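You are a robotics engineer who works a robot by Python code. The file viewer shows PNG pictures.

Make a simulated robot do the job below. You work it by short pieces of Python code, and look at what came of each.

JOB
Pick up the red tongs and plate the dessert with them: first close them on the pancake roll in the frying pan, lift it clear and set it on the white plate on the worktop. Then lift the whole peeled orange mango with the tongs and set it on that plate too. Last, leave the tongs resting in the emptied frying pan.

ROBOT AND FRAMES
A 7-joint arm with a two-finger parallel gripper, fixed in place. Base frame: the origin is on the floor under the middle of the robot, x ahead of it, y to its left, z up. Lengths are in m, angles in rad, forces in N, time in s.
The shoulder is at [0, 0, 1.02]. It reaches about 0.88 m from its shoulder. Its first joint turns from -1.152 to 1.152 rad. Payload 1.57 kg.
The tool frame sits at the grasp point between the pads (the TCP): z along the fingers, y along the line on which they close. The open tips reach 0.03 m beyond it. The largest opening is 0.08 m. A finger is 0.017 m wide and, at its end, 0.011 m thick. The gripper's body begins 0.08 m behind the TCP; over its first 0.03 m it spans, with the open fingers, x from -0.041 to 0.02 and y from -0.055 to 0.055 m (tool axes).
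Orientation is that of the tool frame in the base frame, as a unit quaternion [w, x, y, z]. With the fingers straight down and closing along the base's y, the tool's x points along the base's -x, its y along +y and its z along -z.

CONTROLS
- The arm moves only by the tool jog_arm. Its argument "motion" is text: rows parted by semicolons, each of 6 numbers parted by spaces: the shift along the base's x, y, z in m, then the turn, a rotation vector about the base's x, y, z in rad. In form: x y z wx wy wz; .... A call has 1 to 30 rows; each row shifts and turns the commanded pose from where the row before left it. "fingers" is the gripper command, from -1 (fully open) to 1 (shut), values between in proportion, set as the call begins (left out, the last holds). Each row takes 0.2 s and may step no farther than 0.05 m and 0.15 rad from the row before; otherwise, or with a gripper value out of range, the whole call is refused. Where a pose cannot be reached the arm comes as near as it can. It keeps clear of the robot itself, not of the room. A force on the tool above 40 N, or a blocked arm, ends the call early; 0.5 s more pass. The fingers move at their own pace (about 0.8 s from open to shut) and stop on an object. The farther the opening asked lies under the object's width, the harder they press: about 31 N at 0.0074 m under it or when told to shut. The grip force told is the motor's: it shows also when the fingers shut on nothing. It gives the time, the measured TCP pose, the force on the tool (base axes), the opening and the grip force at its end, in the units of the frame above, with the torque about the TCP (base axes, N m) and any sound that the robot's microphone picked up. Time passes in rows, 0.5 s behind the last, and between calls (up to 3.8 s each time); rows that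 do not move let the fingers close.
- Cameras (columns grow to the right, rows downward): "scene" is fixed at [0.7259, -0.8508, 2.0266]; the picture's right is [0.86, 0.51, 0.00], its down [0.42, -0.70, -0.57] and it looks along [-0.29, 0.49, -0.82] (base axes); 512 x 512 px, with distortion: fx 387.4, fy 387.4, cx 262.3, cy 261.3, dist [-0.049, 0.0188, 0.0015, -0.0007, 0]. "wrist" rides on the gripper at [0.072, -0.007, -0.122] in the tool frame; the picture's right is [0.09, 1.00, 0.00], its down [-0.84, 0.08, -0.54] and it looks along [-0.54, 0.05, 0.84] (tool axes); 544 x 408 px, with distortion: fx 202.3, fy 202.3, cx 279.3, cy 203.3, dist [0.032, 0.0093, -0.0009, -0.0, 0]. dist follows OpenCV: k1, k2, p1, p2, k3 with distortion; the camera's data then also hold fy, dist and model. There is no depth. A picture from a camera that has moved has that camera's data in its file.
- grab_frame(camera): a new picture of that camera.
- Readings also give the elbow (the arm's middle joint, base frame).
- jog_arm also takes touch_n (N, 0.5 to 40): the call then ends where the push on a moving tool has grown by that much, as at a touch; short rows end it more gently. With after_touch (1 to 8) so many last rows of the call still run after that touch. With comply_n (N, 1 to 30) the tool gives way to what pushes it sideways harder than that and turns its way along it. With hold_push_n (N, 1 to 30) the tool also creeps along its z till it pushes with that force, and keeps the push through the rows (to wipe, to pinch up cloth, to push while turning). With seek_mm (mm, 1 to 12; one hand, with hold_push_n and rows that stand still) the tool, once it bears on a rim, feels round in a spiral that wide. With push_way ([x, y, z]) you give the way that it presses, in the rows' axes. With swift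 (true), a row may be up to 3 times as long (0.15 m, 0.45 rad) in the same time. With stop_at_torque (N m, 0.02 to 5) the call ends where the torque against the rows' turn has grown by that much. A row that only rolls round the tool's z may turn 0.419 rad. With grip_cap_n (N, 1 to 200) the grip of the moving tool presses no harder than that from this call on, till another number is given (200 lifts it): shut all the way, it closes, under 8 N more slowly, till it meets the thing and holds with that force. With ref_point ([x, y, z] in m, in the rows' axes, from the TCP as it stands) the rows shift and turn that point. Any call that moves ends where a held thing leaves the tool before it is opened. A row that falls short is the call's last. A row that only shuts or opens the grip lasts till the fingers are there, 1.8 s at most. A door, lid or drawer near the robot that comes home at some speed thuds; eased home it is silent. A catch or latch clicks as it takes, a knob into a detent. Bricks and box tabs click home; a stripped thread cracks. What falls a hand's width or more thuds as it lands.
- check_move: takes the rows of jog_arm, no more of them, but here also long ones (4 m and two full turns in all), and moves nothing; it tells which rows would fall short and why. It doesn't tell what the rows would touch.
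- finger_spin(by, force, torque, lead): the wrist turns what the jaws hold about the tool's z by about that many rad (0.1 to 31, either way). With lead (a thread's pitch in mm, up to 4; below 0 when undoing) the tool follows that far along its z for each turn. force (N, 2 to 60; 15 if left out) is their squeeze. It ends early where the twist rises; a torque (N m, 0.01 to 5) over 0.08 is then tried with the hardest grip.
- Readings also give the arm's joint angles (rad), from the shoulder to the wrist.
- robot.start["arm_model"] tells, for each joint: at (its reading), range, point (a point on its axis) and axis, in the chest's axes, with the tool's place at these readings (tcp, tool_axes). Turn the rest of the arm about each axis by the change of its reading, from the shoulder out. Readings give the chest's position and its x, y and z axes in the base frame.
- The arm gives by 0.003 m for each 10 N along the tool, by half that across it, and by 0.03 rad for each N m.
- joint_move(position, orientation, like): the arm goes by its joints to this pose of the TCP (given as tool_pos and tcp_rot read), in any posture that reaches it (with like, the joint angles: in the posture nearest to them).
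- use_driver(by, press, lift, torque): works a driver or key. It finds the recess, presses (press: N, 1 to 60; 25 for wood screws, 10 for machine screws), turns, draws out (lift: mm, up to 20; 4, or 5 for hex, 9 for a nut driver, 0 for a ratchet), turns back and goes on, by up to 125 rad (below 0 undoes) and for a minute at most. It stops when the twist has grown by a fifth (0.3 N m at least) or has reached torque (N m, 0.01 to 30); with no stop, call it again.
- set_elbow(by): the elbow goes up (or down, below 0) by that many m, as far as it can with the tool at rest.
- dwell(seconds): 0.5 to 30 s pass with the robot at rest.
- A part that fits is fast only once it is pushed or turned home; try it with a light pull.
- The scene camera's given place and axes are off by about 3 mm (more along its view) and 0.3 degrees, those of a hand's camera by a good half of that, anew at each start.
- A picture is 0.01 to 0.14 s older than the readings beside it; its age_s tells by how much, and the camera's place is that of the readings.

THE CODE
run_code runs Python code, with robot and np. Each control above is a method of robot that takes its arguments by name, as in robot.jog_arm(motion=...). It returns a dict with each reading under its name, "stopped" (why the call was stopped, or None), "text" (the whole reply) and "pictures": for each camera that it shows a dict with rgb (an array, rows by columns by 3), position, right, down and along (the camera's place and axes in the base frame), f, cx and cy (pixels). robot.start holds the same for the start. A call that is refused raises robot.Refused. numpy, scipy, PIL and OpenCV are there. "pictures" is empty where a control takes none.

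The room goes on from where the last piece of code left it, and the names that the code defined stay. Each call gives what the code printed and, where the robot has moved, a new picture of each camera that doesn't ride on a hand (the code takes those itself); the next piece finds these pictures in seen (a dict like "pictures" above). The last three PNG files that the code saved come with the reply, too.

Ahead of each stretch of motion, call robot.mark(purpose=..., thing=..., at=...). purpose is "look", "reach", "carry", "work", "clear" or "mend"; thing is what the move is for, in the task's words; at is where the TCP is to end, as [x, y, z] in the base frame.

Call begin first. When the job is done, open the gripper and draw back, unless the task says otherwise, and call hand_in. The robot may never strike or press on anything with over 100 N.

Request:
begin()

```text
The code runs in /workdir/runs/start0.
time: 0.0
tool_pos: [0.2363, -0.2954, 1.1754]
tcp_rot: [0.0, 0.0, 1.0, 0.0]
ft_force: [-1.1, -0.4, 0.6]
ft_torque: [0.01, 0.01, 0.0]
gripper_width: 0.0799
finger_force: 0.0
joint angles: [0.895, 0.105, 0.106, 1.398, 0.0, 1.532, -0.895]
elbow: [0.0555, -0.0645, 1.38]
chest position: [-0.0002, 0.0005, 1.0201]
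chest axes: [[1.0, 0.0, 0.0], [0.0, 1.0, 0.0], [0.0, 0.0, 1.0]]
at 0 s; pictures: scene
```

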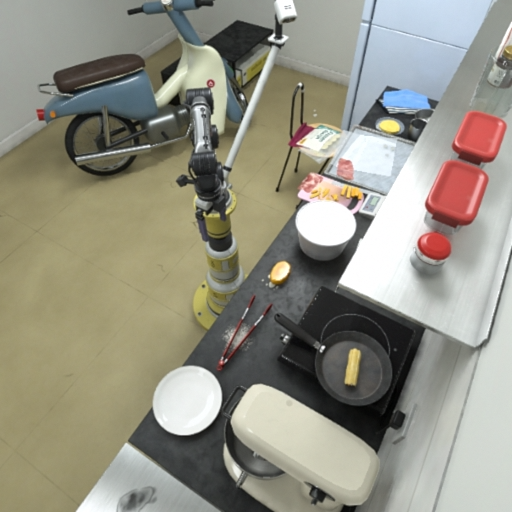

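```python
import numpy as np, cv2
from PIL import Image
s=robot.start
print(s.keys())
for k,v in s.items():
    if k!='pictures': print(k,v)
print({k:{a:b for a,b in v.items() if a!='rgb'} for k,v in s['pictures'].items()})
r=robot.grab_frame(camera='wrist')
print(r.keys())
w=r['pictures']['wrist']
print({a:b for a,b in w.items() if a!='rgb'})
Image.fromarray(w['rgb']).resize((1088,816),Image.LANCZOS).save('w.png')
im=s['pictures']['scene']['rgb']
Image.fromarray(im[230:450,140:420]).resize((1400,1100),Image.LANCZOS).save('s.png')
```

```text
dict_keys(['stopped', 'text', 'time', 'tool_pos', 'tcp_rot', 'ft_force', 'ft_torque', 'gripper_width', 'finger_force', 'joint angles', 'elbow', 'chest position', 'chest axes', 'pictures', 'arm_model'])
stopped None
text time: 0.0
tool_pos: [0.2363, -0.2954, 1.1754]
tcp_rot: [0.0, 0.0, 1.0, 0.0]
ft_force: [-1.1, -0.4, 0.6]
ft_torque: [0.01, 0.01, 0.0]
gripper_width: 0.0799
finger_force: 0.0
joint angles: [0.895, 0.105, 0.106, 1.398, 0.0, 1.532, -0.895]
elbow: [0.0555, -0.0645, 1.38]
chest position: [-0.0002, 0.0005, 1.0201]
chest axes: [[1.0, 0.0, 0.0], [0.0, 1.0, 0.0], [0.0, 0.0, 1.0]]
time 0.0
tool_pos [0.2363, -0.2954, 1.1754]
tcp_rot [0.0, 0.0, 1.0, 0.0]
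ft_force [-1.1, -0.4, 0.6]
ft_torque [0.01, 0.01, 0.0]
gripper_width 0.0799
finger_force 0.0
joint angles [0.895, 0.105, 0.106, 1.398, 0.0, 1.532, -0.895]
elbow [0.0555, -0.0645, 1.38]
chest position [-0.0002, 0.0005, 1.0201]
chest axes [[1.0, 0.0, 0.0], [0.0, 1.0, 0.0], [0.0, 0.0, 1.0]]
arm_model {'at': [0.89588, 0.10402, 0.10699, 1.39871, -0.00017, 1.5317, -0.89588], 'range': [[-1.11701, 1.11701], [-1.46608, 2.05949], [-0.45379, 1.65806], [0.03491, 2.56563], [-2.86234, 2.86234], [-2.00713, 2.00713], [-3.00197, 3.00197]], 'point': [[0.0, 0.0, -0.118], [0.0, 0.0, 0.0], [0.012, -0.015, 0.1838], [0.0537, -0.0671, 0.3585], [0.1124, -0.1405, 0.3835], [0.2357, -0.2945, 0.3758], [0.2357, -0.2945, 0.3098]], 'axis': [[0.0, 0.0, -1.0], [0.7807, 0.6249, 0.0], [0.7807, 0.6249, 0.0], [0.7807, 0.6249, 0.0], [0.6244, -0.7801, -0.039], [0.7807, 0.6249, -0.0001], [0.0, -0.0001, -1.0]], 'slides': [False, False, False, False, False, False, False], 'tcp': [0.2357, -0.2945, 0.1548], 'tool_axes': [[-1.0, 0.0, 0.0], [0.0, 1.0, -0.0001], [0.0, -0.0001, -1.0]]}
{'scene': {'position': array([ 0.7259, -0.8508,  2.0266]), 'right': array([0.8603, 0.5098, 0.    ]), 'down': array([ 0.4174, -0.7044, -0.5741]), 'along': array([-0.2927,  0.4939, -0.8188]), 'f': 387.4, 'cx': 262.3, 'cy': 261.3, 'fy': 387.4, 'dist': array([-0.049 ,  0.0188,  0.0015, -0.0007,  0.    ]), 'model': 'radial', 'age_s': 0.031}, 'wrist': {'position': array([ 0.163 , -0.3017,  1.2981]), 'right': array([-9.100e-02,  9.958e-01, -5.000e-04]), 'down': array([0.8367, 0.0768, 0.5423]), 'along': array([ 0.54  ,  0.0489, -0.8402]), 'f': 202.3, 'cx': 279.3, 'cy': 203.3, 'fy': 202.3, 'dist': array([ 0.032 ,  0.0093, -0.0009, -0.    ,  0.    ]), 'model': 'radial', 'age_s': 0.04}}
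dict_keys(['stopped', 'text', 'taken', 'pictures'])
{'position': array([ 0.163 , -0.3017,  1.2981]), 'right': array([-9.100e-02,  9.958e-01, -5.000e-04]), 'down': array([0.8367, 0.0768, 0.5423]), 'along': array([ 0.54  ,  0.0489, -0.8402]), 'f': 202.3, 'cx': 279.3, 'cy': 203.3, 'fy': 202.3, 'dist': array([ 0.032 ,  0.0093, -0.0009, -0.    ,  0.    ]), 'model': 'radial', 'age_s': 0.04}
at 0 s; pictures: w.png, s.png
```

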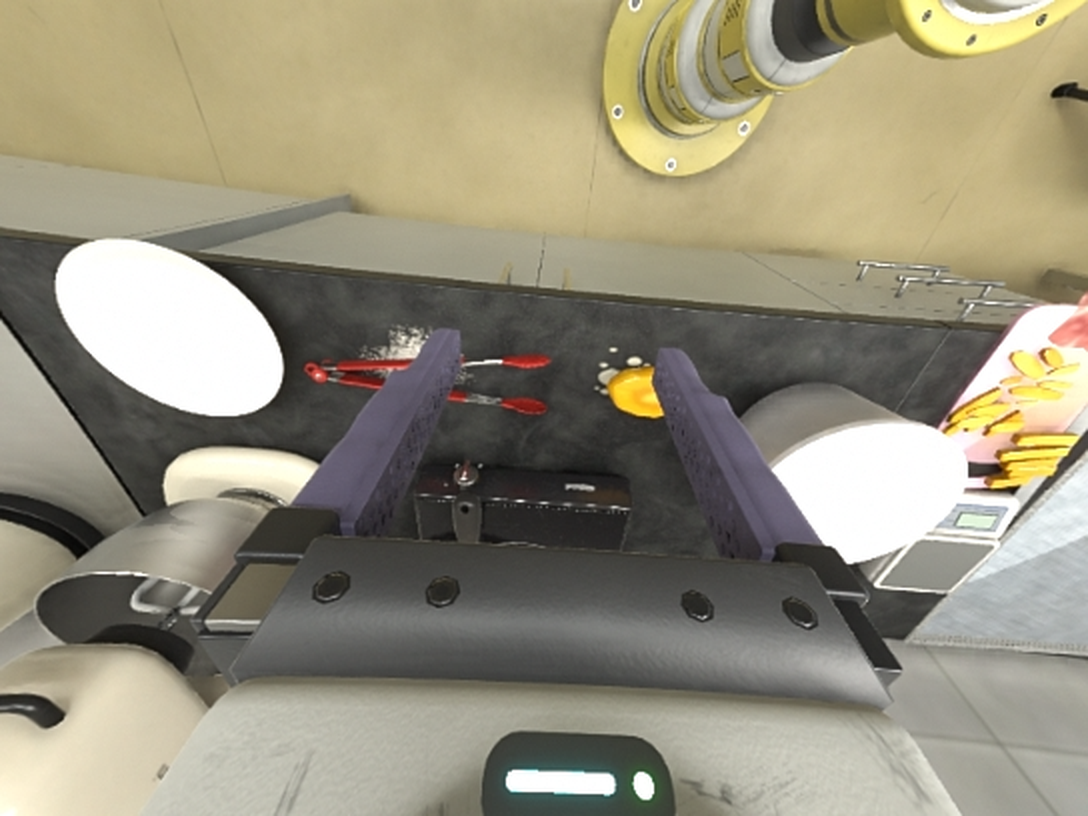

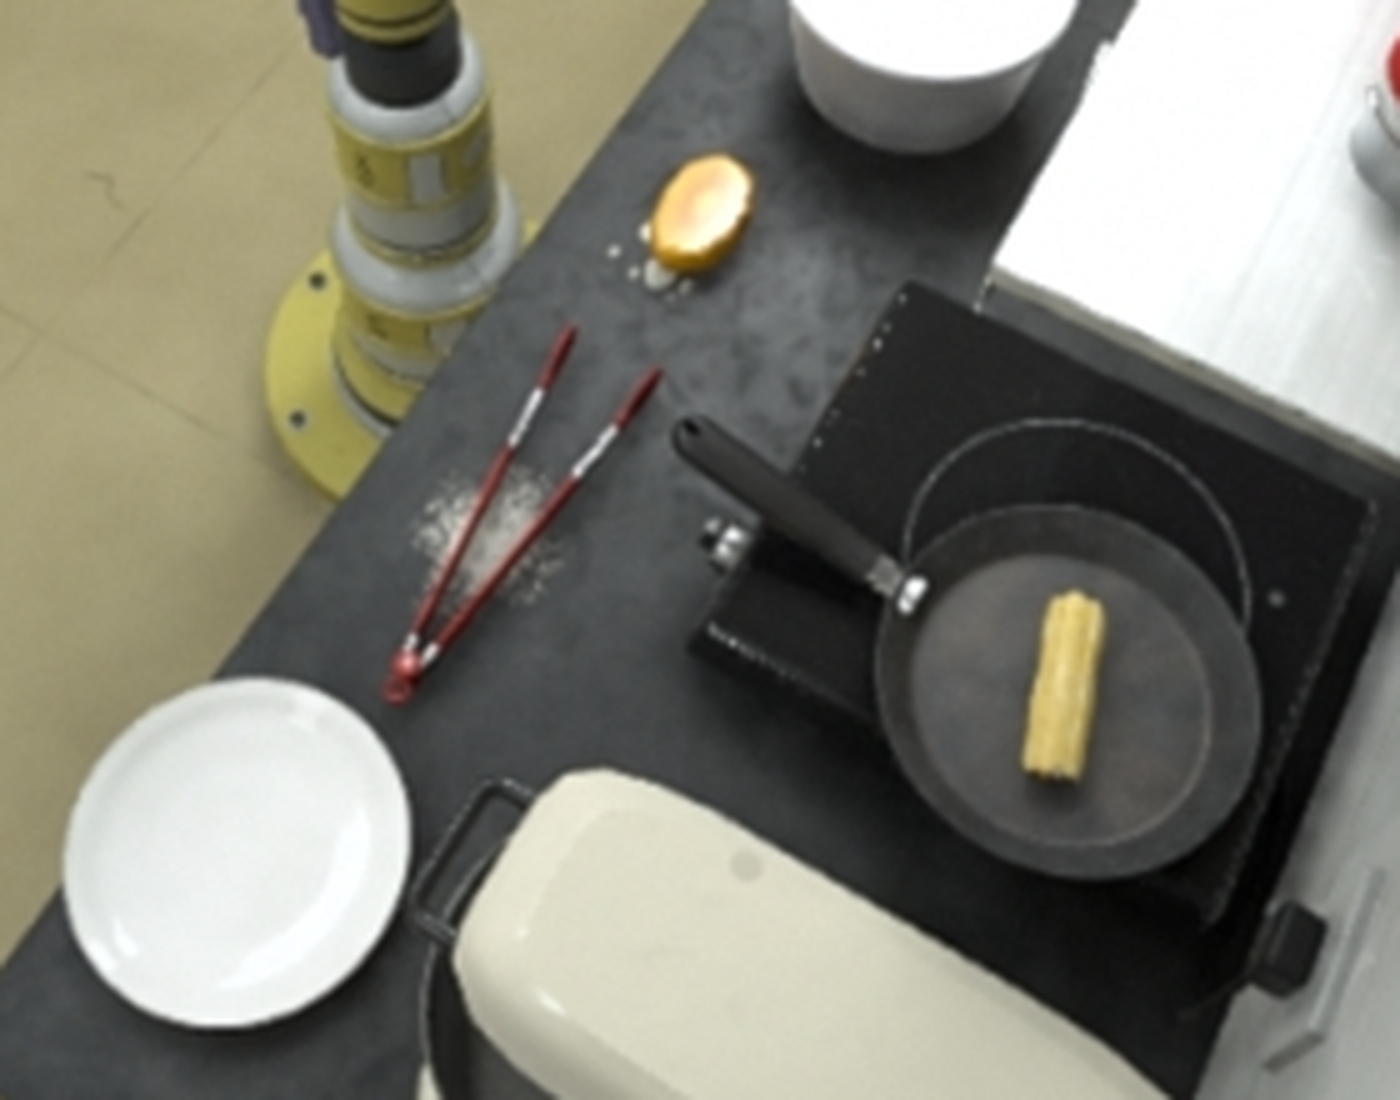

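```python
from scipy.spatial.transform import Rotation as Rot
def K(c): return np.array([[c['f'],0,c['cx']],[0,c.get('fy',c['f']),c['cy']],[0,0,1]])
def RC(c):
    R=np.array([c['right'],c['down'],c['along']],float)
    u,_,vt=np.linalg.svd(R); return u@vt
def ray(c,uv):
    p=cv2.undistortPointsIter(np.array([[uv]],float),K(c),np.array(c['dist'],float),None,None,(3,100,1e-9))[0,0]
    d=RC(c).T@np.array([p[0],p[1],1]); return np.array(c['position'],float),d/np.linalg.norm(d)
def onz(c,uv,z):
    o,d=ray(c,uv); return o+d*(z-o[2])/d[2]
def proj(c,P):
    P=np.atleast_2d(np.array(P,float)); X=(P-c['position'])@RC(c).T
    return cv2.projectPoints(X,np.zeros(3),np.zeros(3),K(c),np.array(c['dist'],float))[0][:,0]
def tri(*obs):
    A=np.zeros((3,3));b=np.zeros(3);rs=[]
    for c,uv in obs:
        o,d=ray(c,uv);M=np.eye(3)-np.outer(d,d);A+=M;b+=M@o;rs.append((o,M))
    p=np.linalg.solve(A,b); return p,[round(float(np.linalg.norm(M@(p-o))),4) for o,M in rs]
def crop(c,x0,y0,x1,y1,name,k=None,pts=None,grid=10,gamma=1):
    im=c['rgb'] if isinstance(c,dict) else c
    if k is None: k=max(1,int(1200/max(x1-x0,y1-y0)))
    a=im[y0:y1,x0:x1]
    if gamma!=1: a=(255*(a/255.)**gamma).astype(np.uint8)
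    a=np.ascontiguousarray(cv2.resize(a,None,fx=k,fy=k,interpolation=cv2.INTER_CUBIC))
    for x in range((x0//grid+1)*grid,x1,grid):
        X=int((x-x0+.5)*k); cv2.line(a,(X,0),(X,8),(0,255,0),1); cv2.putText(a,str(x),(X-12,20),0,.4,(0,255,0),1)
        for y in range((y0//grid+1)*grid,y1,grid):
            cv2.circle(a,(X,int((y-y0+.5)*k)),1,(0,255,0),-1)
    for y in range((y0//grid+1)*grid,y1,grid):
        Y=int((y-y0+.5)*k); cv2.line(a,(0,Y),(8,Y),(0,255,0),1); cv2.putText(a,str(y),(10,Y+4),0,.4,(0,255,0),1)
    if pts is not None:
        for u,v in pts:
            if abs(u)<5000 and abs(v)<5000: cv2.circle(a,(int((u-x0+.5)*k),int((v-y0+.5)*k)),2,(0,255,255),-1)
    Image.fromarray(a).save(name)
np.set_printoptions(precision=4,suppress=True)
def avg(cam,n=6):
    L=[robot.grab_frame(camera=cam)['pictures'][cam] for i in range(n)]
    c=dict(L[-1]); c['rgb']=np.mean([l['rgb'] for l in L],0).round().astype(np.uint8); return c
S0=avg('scene');W0=avg('wrist')
crop(S0,205,250,325,380,'s.png')
crop(W0,140,150,350,280,'w.png')
crop(S0,270,280,430,430,'s2.png',gamma=.6)
```

```text
at 0 s; pictures: s.png, w.png, s2.png
```

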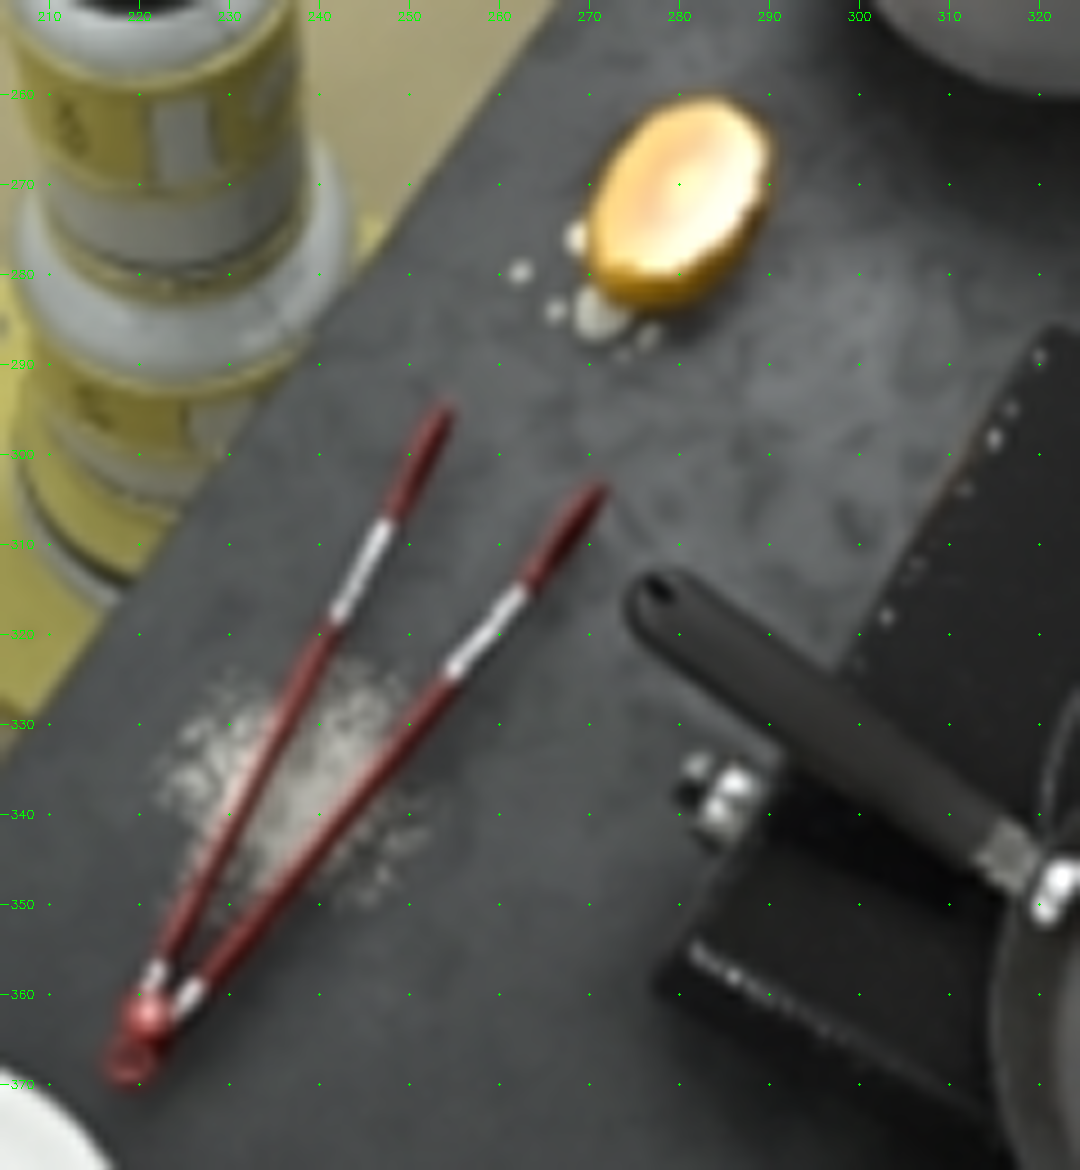

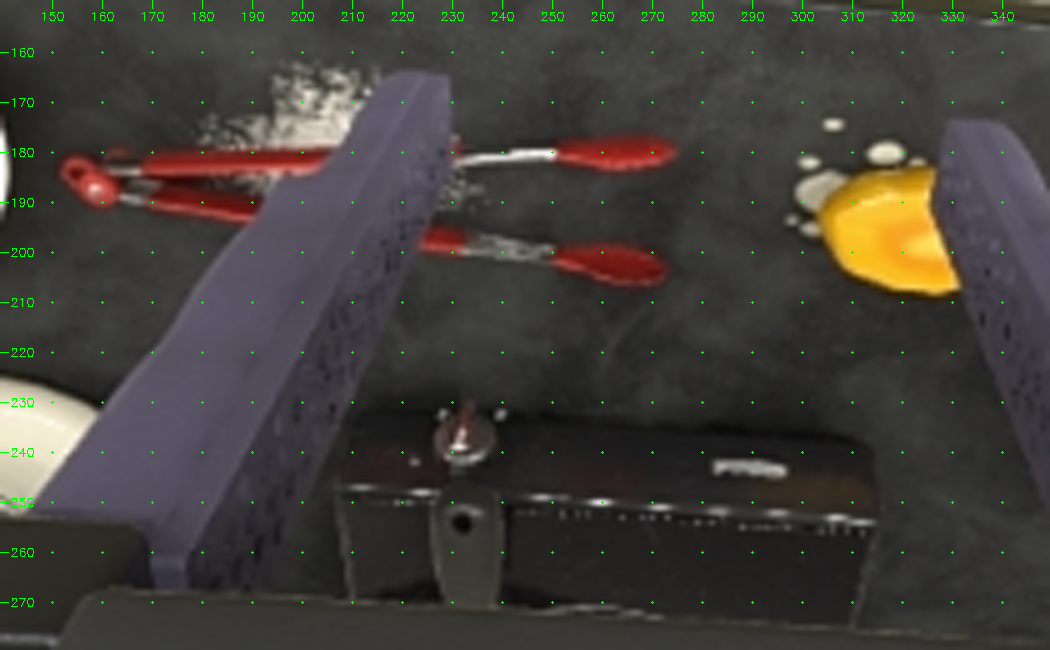

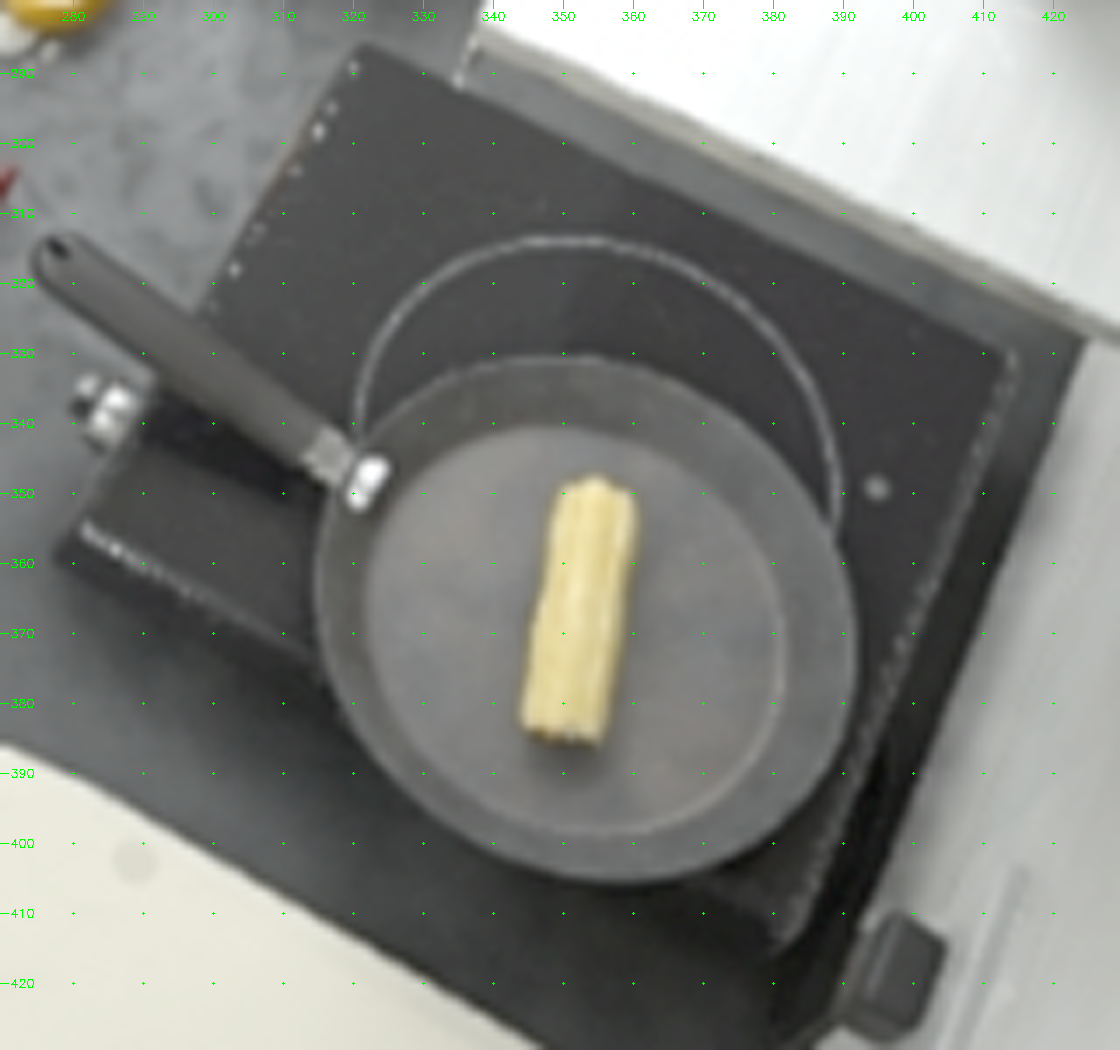

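```python
F={'drop1':((262.4,279.8),(306.2,174.4)),'drop2':((266.2,284.1),(301.4,182)),'drop3':((273.8,289),(298,193.5)),
'tipN':((254.5,294.3),(274.5,180)),'tipF':((271.7,303.2),(273,203.3)),'padN':((247.6,307.2),(251,180.2)),'padF':((262.6,315.2),(250.5,200.7)),'hF':((254.3,324.8),(232.5,198)),
'hinge':((221,362),(158.7,187.3)),'ring':((218.7,367.3),(155,183.6)),'hole':((277.6,315),(232,254)),'hobNL':((281.5,355.3),(208,247)),'hobNR':((321,287),(315,254))}
for k,(a,b) in F.items(): print(k,*tri((S0,a),(W0,b)))
crop(S0,120,330,400,512,'s.png',grid=20,gamma=.8)
crop(W0,0,100,220,408,'w.png',grid=20)
crop(S0,250,100,512,400,'s2.png',grid=20)
```

```text
drop1 [ 0.3535 -0.2222  0.8706] [0.0003, 0.0003]
drop2 [ 0.3739 -0.2303  0.8702] [0.0001, 0.0001]
drop3 [ 0.4064 -0.2335  0.869 ] [0.0002, 0.0002]
tipN [ 0.3657 -0.2944  0.8875] [0.0002, 0.0002]
tipF [ 0.4315 -0.2926  0.8828] [0.0003, 0.0003]
padN [ 0.3715 -0.3474  0.8862] [0.0006, 0.0006]
padF [ 0.4283 -0.3473  0.8839] [0.0003, 0.0003]
hF [ 0.4235 -0.3905  0.885 ] [0.0004, 0.0004]
hinge [ 0.4041 -0.551   0.8946] [0.001, 0.001]
ring [ 0.4034 -0.5651  0.881 ] [0.0007, 0.0007]
hole [ 0.4952 -0.3724  0.9943] [0.0, 0.0]
hobNL [ 0.5547 -0.4495  0.9213] [0.0, 0.0]
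hobNR [ 0.5528 -0.1734  0.9225] [0.0014, 0.0014]
at 0 s; pictures: s.png, w.png, s2.png
```

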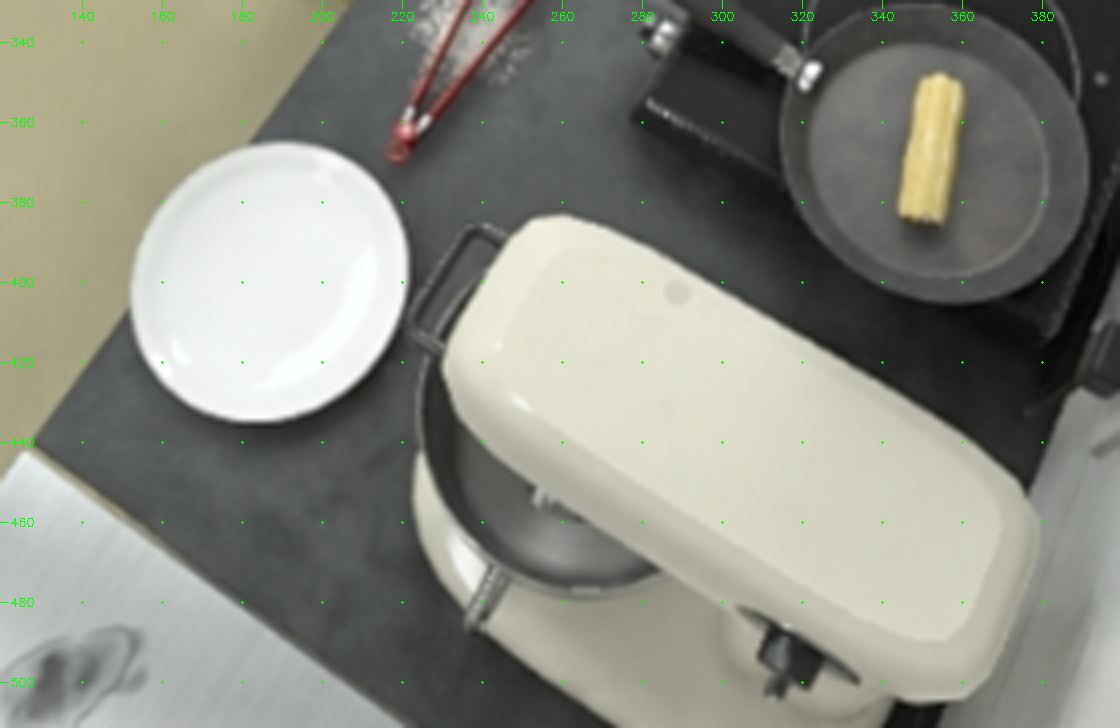

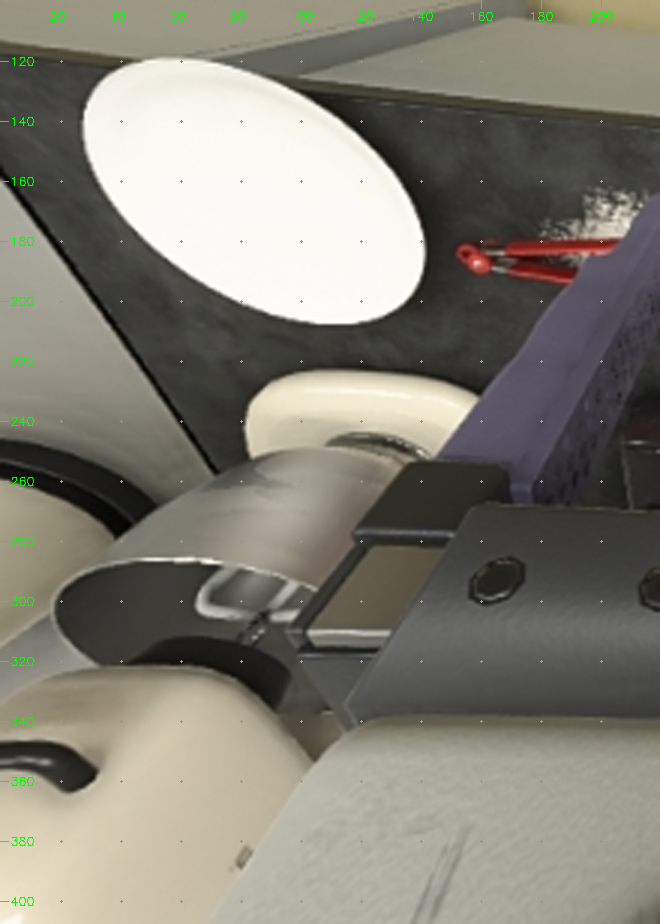

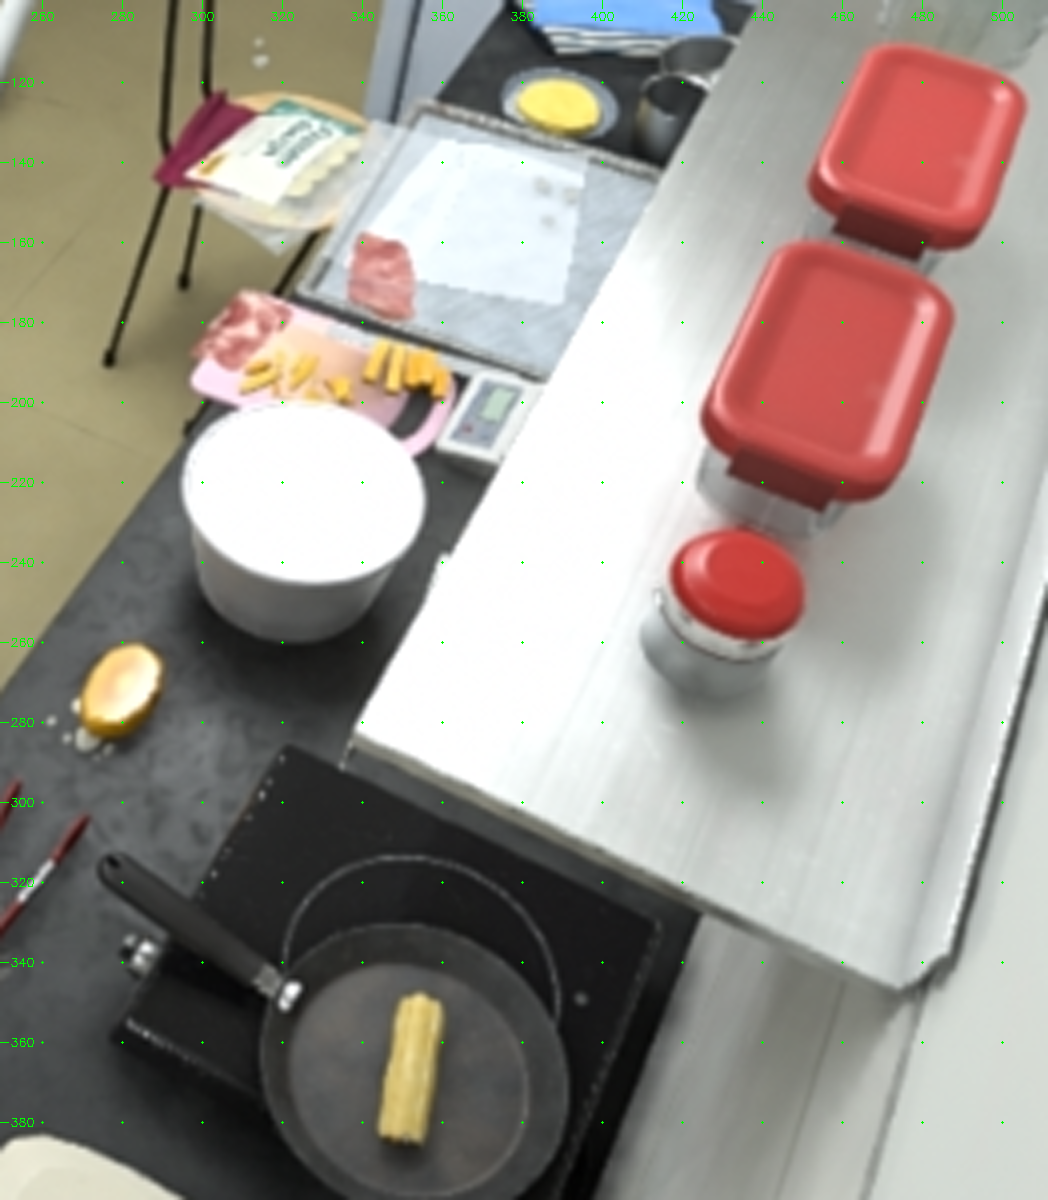

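```python
def onx(c,uv,x):
    o,d=ray(c,uv); return o+d*(x-o[0])/d[0]
print('wall',onz(S0,(424,330),.87),onz(S0,(397,400),.87))
for x in (.9,.91,.92,.93): print('shelf back corner',onx(S0,(476,346),x))
for z in (1.3,1.35,1.4,1.45): print('shelf front',onz(S0,(338,283),z),onz(S0,(476,346),z),onz(S0,(440,100),z))
print('edge',onz(S0,(265,250),.87),onz(S0,(205,333),.87),onz(S0,(128,440),.87))
def circ(P):
    P=np.array(P);A=np.c_[2*P[:,:2],np.ones(len(P))];s=np.linalg.lstsq(A,(P[:,:2]**2).sum(1),rcond=None)[0]
    r=np.sqrt(s[2]+s[0]**2+s[1]**2);return s[:2],r,np.std(np.linalg.norm(P[:,:2]-s[:2],axis=1))
rim=[(350,330.3),(314.3,362),(357,405.8),(392,373),(380,346),(330,335.5),(328,394),(380,398.5)]
bot=[(347,340.3),(321.8,365),(355,398.8),(381.6,373),(370,348.5),(330,387.3),(373,392.5)]
for z in (.955,.965,.975): print('rim',z,circ([onz(S0,p,z) for p in rim]))
print('bot',circ([onz(S0,p,.927) for p in bot]))
print('roll',[onz(S0,p,.943) for p in [(354.6,348),(350,385.5),(348,353),(360.5,354),(344,382),(356,383),(346,367),(358.7,368)]])
print('mango',[onz(S0,p,.895) for p in [(286,261),(274.5,283),(271.5,268),(287.5,276),(280,272)]])
# plate
def contour(c,mask):
    cs,_=cv2.findContours(mask.astype(np.uint8),cv2.RETR_EXTERNAL,cv2.CHAIN_APPROX_NONE); return max(cs,key=cv2.contourArea)[:,0].astype(float)
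m=np.zeros((512,512),bool);m[360:440,148:224]=S0['rgb'][360:440,148:224].min(2)>160;cs=contour(S0,m)
m=np.zeros((408,544),bool);m[115:212,20:145]=W0['rgb'][115:212,20:145].min(2)>175;cw=contour(W0,m)
for z in (.88,.885,.89,.895,.9): print(z,circ([onz(S0,p,z) for p in cs]),circ([onz(W0,p,z) for p in cw]))
for z in (1.0,1.02,1.05):print('white pot',z,circ([onz(S0,p,z) for p in [(295.3,221),(355.6,225),(324,200.5),(327,245)]]),circ([onz(W0,p,z) for p in [(386,234),(440,210),(483,238),(424,281),(460,268),(410,217)]]))
for z in (1.03,1.06,1.09,1.12):print('bowl',z,circ([onz(S0,p,z) for p in [(224,435),(228,455),(245,473),(265,478),(284,473),(228,416)]]),circ([onz(W0,p,z) for p in [(17,302),(30,290),(60,285.5),(90,290),(105,295),(30,319)]]))
for z in (1.2,1.25,1.3): print('mixer top',[onz(S0,p,z) for p in [(230,420),(254,384),(270,385),(370,445),(360,503)]])
```

```text
wall [ 0.9074 -0.1191  0.87  ] [ 0.907  -0.3792  0.87  ]
shelf back corner [ 0.9    -0.4658  1.4426]
shelf back corner [ 0.91   -0.4437  1.409 ]
shelf back corner [ 0.92   -0.4216  1.3755]
shelf back corner [ 0.93   -0.3995  1.342 ]
shelf front [ 0.6398 -0.3776  1.3   ] [ 0.9425 -0.3718  1.3   ] [0.6403 0.4529 1.3   ]
shelf front [ 0.6458 -0.4101  1.35  ] [ 0.9276 -0.4048  1.35  ] [0.6462 0.3632 1.35  ]
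shelf front [ 0.6517 -0.4427  1.4   ] [ 0.9127 -0.4377  1.4   ] [0.6521 0.2735 1.4   ]
shelf front [ 0.6576 -0.4753  1.45  ] [ 0.8978 -0.4707  1.45  ] [0.658  0.1838 1.45  ]
edge [ 0.2949 -0.1038  0.87  ] [ 0.2974 -0.491   0.87  ] [ 0.3004 -0.8654  0.87  ]
rim 0.955 (array([ 0.7511, -0.3874]), np.float64(0.110232486250046), np.float64(0.0011350091774762346))
rim 0.965 (array([ 0.7509, -0.3917]), np.float64(0.10920381429922509), np.float64(0.0011244174531623594))
rim 0.975 (array([ 0.7507, -0.396 ]), np.float64(0.10817514234840198), np.float64(0.0011138257288484694))
bot (array([ 0.7514, -0.3825]), np.float64(0.08753838269040859), np.float64(0.00038154131021516866))
roll [array([ 0.734 , -0.3275,  0.943 ]), array([ 0.767 , -0.4374,  0.943 ]), array([ 0.7234, -0.3518,  0.943 ]), array([ 0.7565, -0.336 ,  0.943 ]), array([ 0.7483, -0.4369,  0.943 ]), array([ 0.7788, -0.4224,  0.943 ]), array([ 0.7355, -0.3939,  0.943 ]), array([ 0.7684, -0.3781,  0.943 ])]
mango [array([ 0.3935, -0.1239,  0.895 ]), array([ 0.4038, -0.2251,  0.895 ]), array([ 0.364 , -0.1765,  0.895 ]), array([ 0.4286, -0.1772,  0.895 ]), array([ 0.398, -0.176,  0.895])]
0.88 (array([ 0.3756, -0.6899]), np.float64(0.09851900348028063), np.float64(0.000843502454780624)) (array([ 0.3824, -0.6926]), np.float64(0.09834368920999116), np.float64(0.0006988270880245325))
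0.885 (array([ 0.3772, -0.6906]), np.float64(0.09808938982477503), np.float64(0.0008398241778977485)) (array([ 0.3798, -0.6879]), np.float64(0.09716761064971738), np.float64(0.0006904699116549564))
0.89 (array([ 0.3787, -0.6913]), np.float64(0.09765977616927594), np.float64(0.000836145901014874)) (array([ 0.3772, -0.6832]), np.float64(0.09599153208944623), np.float64(0.0006821127352853732))
0.895 (array([ 0.3802, -0.692 ]), np.float64(0.09723016251376124), np.float64(0.0008324676241320013)) (array([ 0.3745, -0.6785]), np.float64(0.09481545352917255), np.float64(0.000673755558915784))
0.9 (array([ 0.3818, -0.6927]), np.float64(0.09680054885825963), np.float64(0.0008287893472491281)) (array([ 0.3719, -0.6739]), np.float64(0.09363937496889563), np.float64(0.0006653983825462042))
white pot 1.0 (array([0.4625, 0.0261]), np.float64(0.10376613430231409), np.float64(0.0013801018911109074)) (array([0.4422, 0.0181]), np.float64(0.10070997987316736), np.float64(0.0016543410545938047))
white pot 1.02 (array([0.4677, 0.009 ]), np.float64(0.10174458483217265), np.float64(0.0013532150434367749)) (array([ 0.4235, -0.0033]), np.float64(0.09395318820103285), np.float64(0.0015433486993711339))
white pot 1.05 (array([ 0.4754, -0.0167]), np.float64(0.09871226062696166), np.float64(0.0013128847719256812)) (array([ 0.3954, -0.0355]), np.float64(0.08381800069283017), np.float64(0.0013768601665371369))
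bowl 1.03 (array([ 0.6314, -0.6817]), np.float64(0.0975489900326496), np.float64(0.0004280313915054518)) (array([ 0.6784, -0.7089]), np.float64(0.10746775863633379), np.float64(0.000654583069438659))
bowl 1.06 (array([ 0.6342, -0.6868]), np.float64(0.09461253638928786), np.float64(0.00041514664161065054)) (array([ 0.6207, -0.6634]), np.float64(0.09544227277624673), np.float64(0.0005813361761780815))
bowl 1.09 (array([ 0.6371, -0.6919]), np.float64(0.09167608274592182), np.float64(0.00040226189171583345)) (array([ 0.563 , -0.6178]), np.float64(0.0834167869161587), np.float64(0.0005080892829174918))
bowl 1.12 (array([ 0.6399, -0.697 ]), np.float64(0.0887396291025529), np.float64(0.00038937714182102215)) (array([ 0.5054, -0.5722]), np.float64(0.07139130105607036), np.float64(0.00043484238965689557))
mixer top [array([ 0.5749, -0.7248,  1.2   ]), array([ 0.5785, -0.6369,  1.2   ]), array([ 0.6091, -0.6213,  1.2   ]), array([ 0.8391, -0.6244,  1.2   ]), array([ 0.8608, -0.7263,  1.2   ])]
mixer top [array([ 0.5841, -0.7325,  1.25  ]), array([ 0.5875, -0.6498,  1.25  ]), array([ 0.6161, -0.6352,  1.25  ]), array([ 0.8323, -0.6381,  1.25  ]), array([ 0.8527, -0.7338,  1.25  ])]
mixer top [array([ 0.5932, -0.7401,  1.3   ]), array([ 0.5964, -0.6628,  1.3   ]), array([ 0.6232, -0.6491,  1.3   ]), array([ 0.8254, -0.6518,  1.3   ]), array([ 0.8445, -0.7413,  1.3   ])]
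at 0 s; pictures: none, as the robot has not moved
```

```python
from scipy.optimize import least_squares
AM=robot.start['arm_model'];CH=np.array([-0.0002,0.0005,1.0201])
q0=np.array(AM['at']);RG=np.array(AM['range']);PT=np.array(AM['point']);AX=np.array(AM['axis']);AX/=np.linalg.norm(AX,axis=1)[:,None]
def fk(q,full=False):
    R=np.eye(3);t=np.zeros(3);pts=[]
    for i in range(7):
        pts.append(R@PT[i]+t+CH)
        Ri=Rot.from_rotvec(AX[i]*(q[i]-q0[i])).as_matrix()
        t=R@(PT[i]-Ri@PT[i])+t;R=R@Ri
    p=R@np.array(AM['tcp'])+t+CH;Rt=R@np.array(AM['tool_axes']).T
    return (p,Rt,np.array(pts)) if full else (p,Rt)
def ik(p,R,qi):
    def f(q):
        a,b=fk(q);return np.r_[(a-p)*5,Rot.from_matrix(b@R.T).as_rotvec(),(q-qi)*.003]
    s=least_squares(f,np.clip(qi,RG[:,0]+1e-3,RG[:,1]-1e-3),bounds=(RG[:,0],RG[:,1]));return s.x,np.linalg.norm(s.fun[:3])/5,np.linalg.norm(s.fun[3:6])
best=max((np.linalg.norm(fk([0,0,a,b,0,0,0],True)[2][5]-CH),a,b) for a in np.linspace(-.45,.2,30) for b in np.linspace(.035,.8,30));print(best)
def Rtool(az,el,roll=0):
    # tool z heads to azimuth az (deg), el deg below the horizontal (el>90: past vertical); camera on top
    a,e=np.radians([az,el]);h=np.array([np.cos(a),np.sin(a),0]);Z=np.array([0,0,1.])
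    z=h*np.cos(e)-Z*np.sin(e);x=h*np.sin(e)+Z*np.cos(e)
    return np.c_[x,np.cross(z,x),z]@Rot.from_euler('z',roll,degrees=True).as_matrix()
def q2R(q): return Rot.from_quat([q[1],q[2],q[3],q[0]]).as_matrix()
def rows(L): return '; '.join(' '.join('%.5f'%v for v in r) for r in L)
cur_p=np.array(robot.start['tool_pos']);cur_R=q2R(robot.start['tcp_rot'])
for gy in (-.41,-.42,-.43,-.445):
  for b in (60,65,70,75):
    R=Rtool(-89,180-b);p=np.array([.401,gy,.883])-R[:,2]*.016
    q,e1,e2=ik(p,R,np.array([.9,.9,0,.7,0,1.5,-2.4]))
    print(gy,b,q,round(e1,4),round(e2,3),round(np.linalg.norm(p-.221*R[:,2]-CH),4))
R=Rtool(-89,110);p=np.array([.401,-.43,.883])-R[:,2]*.016
print(robot.check_move(motion=rows([np.r_[p-cur_p,Rot.from_matrix(R@cur_R.T).as_rotvec()]]))['text'])
crop(S0,160,80,260,260,'s.png',grid=20,gamma=.7)
```

```text
(np.float64(0.6635832066910242), np.float64(-0.15862068965517245), np.float64(0.2460344827586207))
-0.41 60 [ 0.9202  1.4662 -0.1534  0.2528  0.3304  1.9779 -2.4365] 0.0026 0.013 0.6686
-0.41 65 [ 0.9028  1.2544 -0.0315  0.5004  0.2639  1.7666 -2.4852] 0.0 0.0 0.6551
-0.41 70 [ 0.8846  1.1145  0.0465  0.6565  0.2137  1.6015 -2.4962] 0.0 0.0 0.6411
-0.41 75 [ 0.8649  1.01    0.1038  0.7703  0.1661  1.4629 -2.4881] 0.0 0.0 0.6268
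-0.42 60 [ 0.9302  1.4648 -0.1536  0.2524  0.3272  1.963  -2.4459] 0.0067 0.033 0.6766
-0.42 65 [ 0.9122  1.397  -0.119   0.3229  0.2691  1.8871 -2.4612] 0.0 0.0 0.6629
-0.42 70 [ 0.8944  1.1773  0.0087  0.5793  0.2116  1.6545 -2.4946] 0.0 0.0 0.6488
-0.42 75 [ 0.8752  1.0569  0.0762  0.7129  0.1634  1.5021 -2.4916] 0.0 0.0 0.6344
-0.43 60 [ 0.94    1.4632 -0.1536  0.2523  0.3241  1.9476 -2.4552] 0.0107 0.053 0.6846
-0.43 65 [ 0.9221  1.4517 -0.1535  0.2526  0.271   1.92   -2.457 ] 0.0036 0.018 0.6708
-0.43 70 [ 0.904   1.2603 -0.0418  0.477   0.2107  1.7247 -2.4892] 0.0 0.0 0.6566
-0.43 75 [ 0.8853  1.1105  0.0443  0.6473  0.161   1.547  -2.4942] 0.0 0.0 0.642
-0.445 60 [ 0.9542  1.4609 -0.1537  0.2522  0.3195  1.9237 -2.4688] 0.0167 0.083 0.6967
-0.445 65 [ 0.9366  1.4501 -0.1537  0.2523  0.267   1.8959 -2.4711] 0.0095 0.048 0.6827
-0.445 70 [ 0.9184  1.4402 -0.1534  0.2528  0.2148  1.8682 -2.4697] 0.0023 0.012 0.6683
-0.445 75 [ 0.9     1.214  -0.0183  0.5205  0.1582  1.6341 -2.4948] 0.0 0.0 0.6536
every row is in reach
at 0 s; pictures: scene, s.png
```

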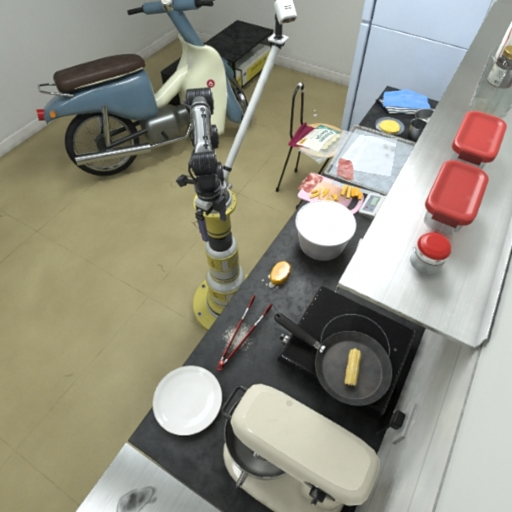

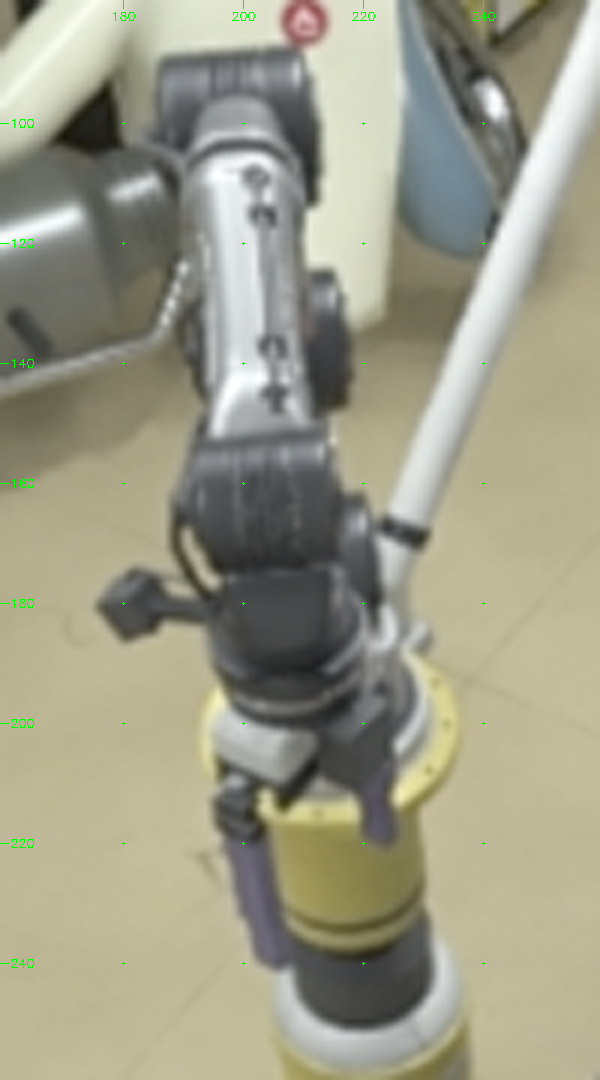

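```python
from scipy.spatial.transform import Slerp
BETA=70;LT=.135
def tipT(b=None,L=None,g=.016):
    b=np.radians(BETA if b is None else b);L=LT if L is None else L
    return np.array([-L*np.sin(b),0,g+L*np.cos(b)])
def pose_tip(tip,R): return np.array(tip)-R@tipT(),R
def simpath(poses,q,n=12,verbose=False):
    for (p0,R0),(p1,R1) in zip(poses[:-1],poses[1:]):
        sl=Slerp([0,1],Rot.from_matrix([R0,R1]));me=0;mq=0;mw=0
        for t in np.linspace(0,1,n+1)[1:]:
            p=p0+(p1-p0)*t;R=sl(t).as_matrix()
            qn,e1,e2=ik(p,R,q);mq=max(mq,abs(qn-q).max());q=qn;me=max(me,e1);mw=max(mw,np.linalg.norm(p-.221*R[:,2]-CH))
            if verbose: print('   ',q.round(2),(p+R@tipT()).round(3))
        w=p1-.221*R1[:,2]
        print('tcp',p1.round(3),'q',q.round(2),'err %.4f dq %.2f wmax %.3f w %.3f'%(me,mq,mw,np.linalg.norm(w-CH)),w.round(3))
    return q
def Rtongs(az,pitch,roll=0):
    # tongs point to azimuth az, pitched down; hand above them
    R=Rtool(az+180,180-BETA-pitch);d=R@(tipT(L=1,g=0))
    return Rot.from_rotvec(d*np.radians(roll)).as_matrix()@R
R=Rtool(-89,110);G=(np.array([.401,-.428,.883])-R[:,2]*.016,R)
qg=ik(*G,np.array([.9,.9,0,.7,0,1.5,-2.4]))[0]
P=[G,(np.array([.38,-.40,1.0]),Rtool(-85,95)),(np.array([.45,-.38,1.17]),Rtool(-70,40)),pose_tip([.745,-.365,1.02],Rtool(-62,5)),pose_tip([.749,-.377,.93],Rtool(-62,5)),pose_tip([.745,-.37,1.03],Rtool(-62,5)),pose_tip([.45,-.48,1.03],Rtool(-66,5)),pose_tip([.41,-.68,.88],Rtool(-70,5)),
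pose_tip([.40,-.6,1.0],Rtool(-75,10)),pose_tip([.398,-.176,1.0],Rtool(-85,30)),pose_tip([.398,-.176,.873],Rtool(-85,30)),pose_tip([.398,-.176,1.0],Rtool(-85,30)),pose_tip([.35,-.70,.88],Rtool(-70,30))]
q=simpath(P,qg)
for az in (30,40,-80,-90):
  for roll in (-40,40):
    a=np.radians(az);pp,R=pose_tip([.751+.06*np.cos(a),-.384+.06*np.sin(a),.945],Rtongs(az,10,roll));w=pp-.221*R[:,2]
    print(az,roll,pp,w,np.linalg.norm(w-CH),ik(pp,R,q))
```

```text
tcp [ 0.38 -0.4   1.  ] q [ 0.83  0.72  0.11  0.98  0.05  1.4  -2.5 ] err 0.0000 dq 0.07 wmax 0.650 w 0.602 [ 0.382 -0.419  1.22 ]
tcp [ 0.45 -0.38  1.17] q [ 0.51  0.26  0.24  1.29 -0.78  0.78 -2.02] err 0.0000 dq 0.11 wmax 0.595 w 0.537 [ 0.392 -0.221  1.312]
tcp [ 0.721 -0.32   1.152] q [ 0.2   1.03  0.12  0.5  -1.52  0.88 -1.55] err 0.0000 dq 0.14 wmax 0.649 w 0.649 [ 0.618 -0.126  1.171]
tcp [ 0.725 -0.332  1.062] q [ 0.22  1.08  0.24  0.5  -1.67  0.87 -1.31] err 0.0000 dq 0.02 wmax 0.647 w 0.640 [ 0.622 -0.138  1.081]
tcp [ 0.721 -0.325  1.162] q [ 0.21  1.06  0.08  0.47 -1.49  0.87 -1.6 ] err 0.0000 dq 0.03 wmax 0.652 w 0.652 [ 0.618 -0.131  1.181]
tcp [ 0.429 -0.434  1.162] q [ 0.6   0.    0.79  1.35 -2.21  0.71 -0.75] err 0.0000 dq 0.18 wmax 0.632 w 0.442 [ 0.34  -0.232  1.181]
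tcp [ 0.393 -0.632  1.012] q [ 0.93  0.56  0.81  0.87 -2.64  0.63 -0.39] err 0.0000 dq 0.06 wmax 0.531 w 0.531 [ 0.317 -0.425  1.031]
tcp [ 0.39  -0.562  1.136] q [ 0.81  0.3   0.6   1.17 -2.08  0.57 -0.89] err 0.0000 dq 0.06 wmax 0.527 w 0.509 [ 0.334 -0.352  1.174]
tcp [ 0.399 -0.186  1.141] q [-0.01  0.    0.47  1.57 -1.12  1.28 -1.19] err 0.0000 dq 0.09 wmax 0.493 w 0.447 [0.382 0.005 1.251]
tcp [ 0.399 -0.186  1.014] q [-0.01  0.09  0.67  1.64 -1.25  1.15 -0.84] err 0.0000 dq 0.03 wmax 0.442 w 0.396 [0.382 0.005 1.124]
tcp [ 0.399 -0.186  1.141] q [-0.01  0.    0.47  1.56 -1.12  1.28 -1.19] err 0.0000 dq 0.03 wmax 0.447 w 0.447 [0.382 0.005 1.251]
tcp [ 0.353 -0.709  1.021] q [ 1.07  0.98 -0.03  0.98 -0.65  0.21 -2.42] err 0.0000 dq 0.55 wmax 0.613 w 0.613 [ 0.288 -0.529  1.131]
30 -40 [ 0.6801 -0.4138  0.9807] [ 0.5728 -0.3216  1.1505] 0.6701171769107453 (array([ 0.5126,  1.377 , -0.1538,  0.2529, -0.1516,  0.9694, -1.1855]), np.float64(0.0033703367556091254), np.float64(0.01631658055986792))
30 40 [ 0.6897 -0.4305  0.9807] [ 0.7159 -0.5696  1.1505] 0.9245558086059288 (array([ 0.7005,  1.3833, -0.1537,  0.2522,  0.5498,  1.4946, -0.8439]), np.float64(0.12205241510169121), np.float64(0.6743321088184716))
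40 -40 [ 0.6863 -0.4257  0.9807] [ 0.5646 -0.3535  1.1505] 0.6792457469247442 (array([ 0.5598,  1.3837, -0.1538,  0.2525,  0.0189,  0.9259, -1.4517]), np.float64(0.008233648844505323), np.float64(0.03887659769394345))
40 40 [ 0.6987 -0.4405  0.9807] [ 0.7487 -0.5728  1.1505] 0.9521176951156312 (array([ 0.6825,  1.3755, -0.1538,  0.2522,  0.4637,  1.494 , -1.0107]), np.float64(0.13620238668305107), np.float64(0.7524726178757161))
-80 -40 [ 0.7473 -0.3071  0.9807] [ 0.8706 -0.2379  1.1505] 0.9122003599389643 (array([ 0.2405,  1.3865, -0.1537,  0.252 , -0.5806,  1.4925,  0.7764]), np.float64(0.11578224219858166), np.float64(0.6397021861571328))
-80 40 [ 0.7282 -0.3105  0.9807] [ 0.5886 -0.2876  1.1505] 0.6683780211010241 (array([ 0.4648,  1.3077, -0.1537,  0.4153, -2.8623, -0.8982, -2.127 ]), np.float64(0.003483345234839082), np.float64(0.03325179567444549))
-90 -40 [ 0.7607 -0.3077  0.9807] [ 0.8942 -0.2608  1.1505] 0.9408416877822856 (array([ 0.2553,  1.3788, -0.1537,  0.2521, -0.5025,  1.4954,  0.939 ]), np.float64(0.13037844029717144), np.float64(0.7203094574694778))
-90 40 [ 0.7413 -0.3077  0.9807] [ 0.6078 -0.2608  1.1505] 0.6745633796495184 (array([ 0.4495,  1.2501, -0.1537,  0.5765, -2.8623, -0.7328, -2.0078]), np.float64(0.00949556750804154), np.float64(0.13018764903071955))
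at 0 s; pictures: none, as the robot has not moved
```

```python
from scipy.interpolate import CubicSpline,PchipInterpolator
from scipy.spatial.transform import RotationSpline
cur_q=np.array(robot.start['joint angles'])
def upd(r,show=True):
    global cur_p,cur_R,cur_q,last
    last=r;cur_p=np.array(r['tool_pos']);cur_R=q2R(r['tcp_rot']);cur_q=np.array(r['joint angles'])
    if show: print('\n'.join(l for l in r['text'].split('\n') if not l.startswith('chest')))
    return r
def plan(way,v=.04,w=.12,start=None,nmin=2):
    W=[start or (cur_p,cur_R)]+[(np.array(p,float),R) for p,R in way]
    u=[0]
    for (p0,R0),(p1,R1) in zip(W[:-1],W[1:]):
        u.append(u[-1]+max(np.linalg.norm(p1-p0)/v,Rot.from_matrix(R1@R0.T).magnitude()/w,1e-3))
    u=np.array(u);ps=PchipInterpolator(u,[p for p,R in W])
    rv=PchipInterpolator(u,[Rot.from_matrix(R@W[0][1].T).as_rotvec() for p,R in W])
    n=max(nmin,int(np.ceil(u[-1]))+1)
    while True:
        k=np.arange(n)+.5;sp=np.minimum(1,np.minimum(k,n-k)/2.);s=np.r_[0,np.cumsum(sp)]/sp.sum()*u[-1]
        P=ps(s);Rs=[Rot.from_rotvec(x).as_matrix()@W[0][1] for x in rv(s)]
        L=[np.r_[P[i+1]-P[i],Rot.from_matrix(Rs[i+1]@Rs[i].T).as_rotvec()] for i in range(n)]
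        if max(np.linalg.norm(l[:3]) for l in L)<=min(.049,v*1.2) and max(np.linalg.norm(l[3:]) for l in L)<=min(.148,w*1.2): return L,list(zip(P,Rs))
        n+=1
def go(way,v=.04,w=.12,hold=0,**kw):
    L,_=plan(way,v,w);L=L+[np.zeros(6)]*hold
    assert len(L)<=30,len(L)
    c=robot.check_move(motion=rows(L))['text']
    if 'every row is in reach' not in c: print('CHECK',c);raise Exception('not in reach')
    r=upd(robot.jog_arm(motion=rows(L),**kw))
    print('rows',len(L),'pos err',cur_p-way[-1][0],'rot err',Rot.from_matrix(cur_R@way[-1][1].T).as_rotvec());return r
tp=[.398,-.412,.965]
robot.mark(purpose='reach',thing='red tongs',at=[.401,-.433,.898])
go([(tp,Rtool(-89,106))])
W1=avg('wrist');S1=avg('scene')
crop(W1,0,0,544,408,'w.png',grid=40)
crop(W1,200,80,380,300,'w2.png',grid=10)
```

```text
time: 3.4
tool_pos: [0.3966, -0.4116, 0.963]
tcp_rot: [-0.099, 0.707, -0.694, -0.099]
ft_force: [0.4, 0.2, 0.1]
ft_torque: [-0.01, 0.0, -0.01]
gripper_width: 0.0799
finger_force: 0.1
joint angles: [0.871, 0.969, 0.061, 0.709, 0.176, 1.623, -2.473]
elbow: [0.2106, -0.2496, 1.1959]
joints allow a turn about the tool's z of: [5.411, -0.524]
rows 15 pos err [-0.0014  0.0004 -0.002 ] rot err [ 0.0016 -0.0025  0.0007]
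at 3 s; pictures: scene, w.png, w2.png
```

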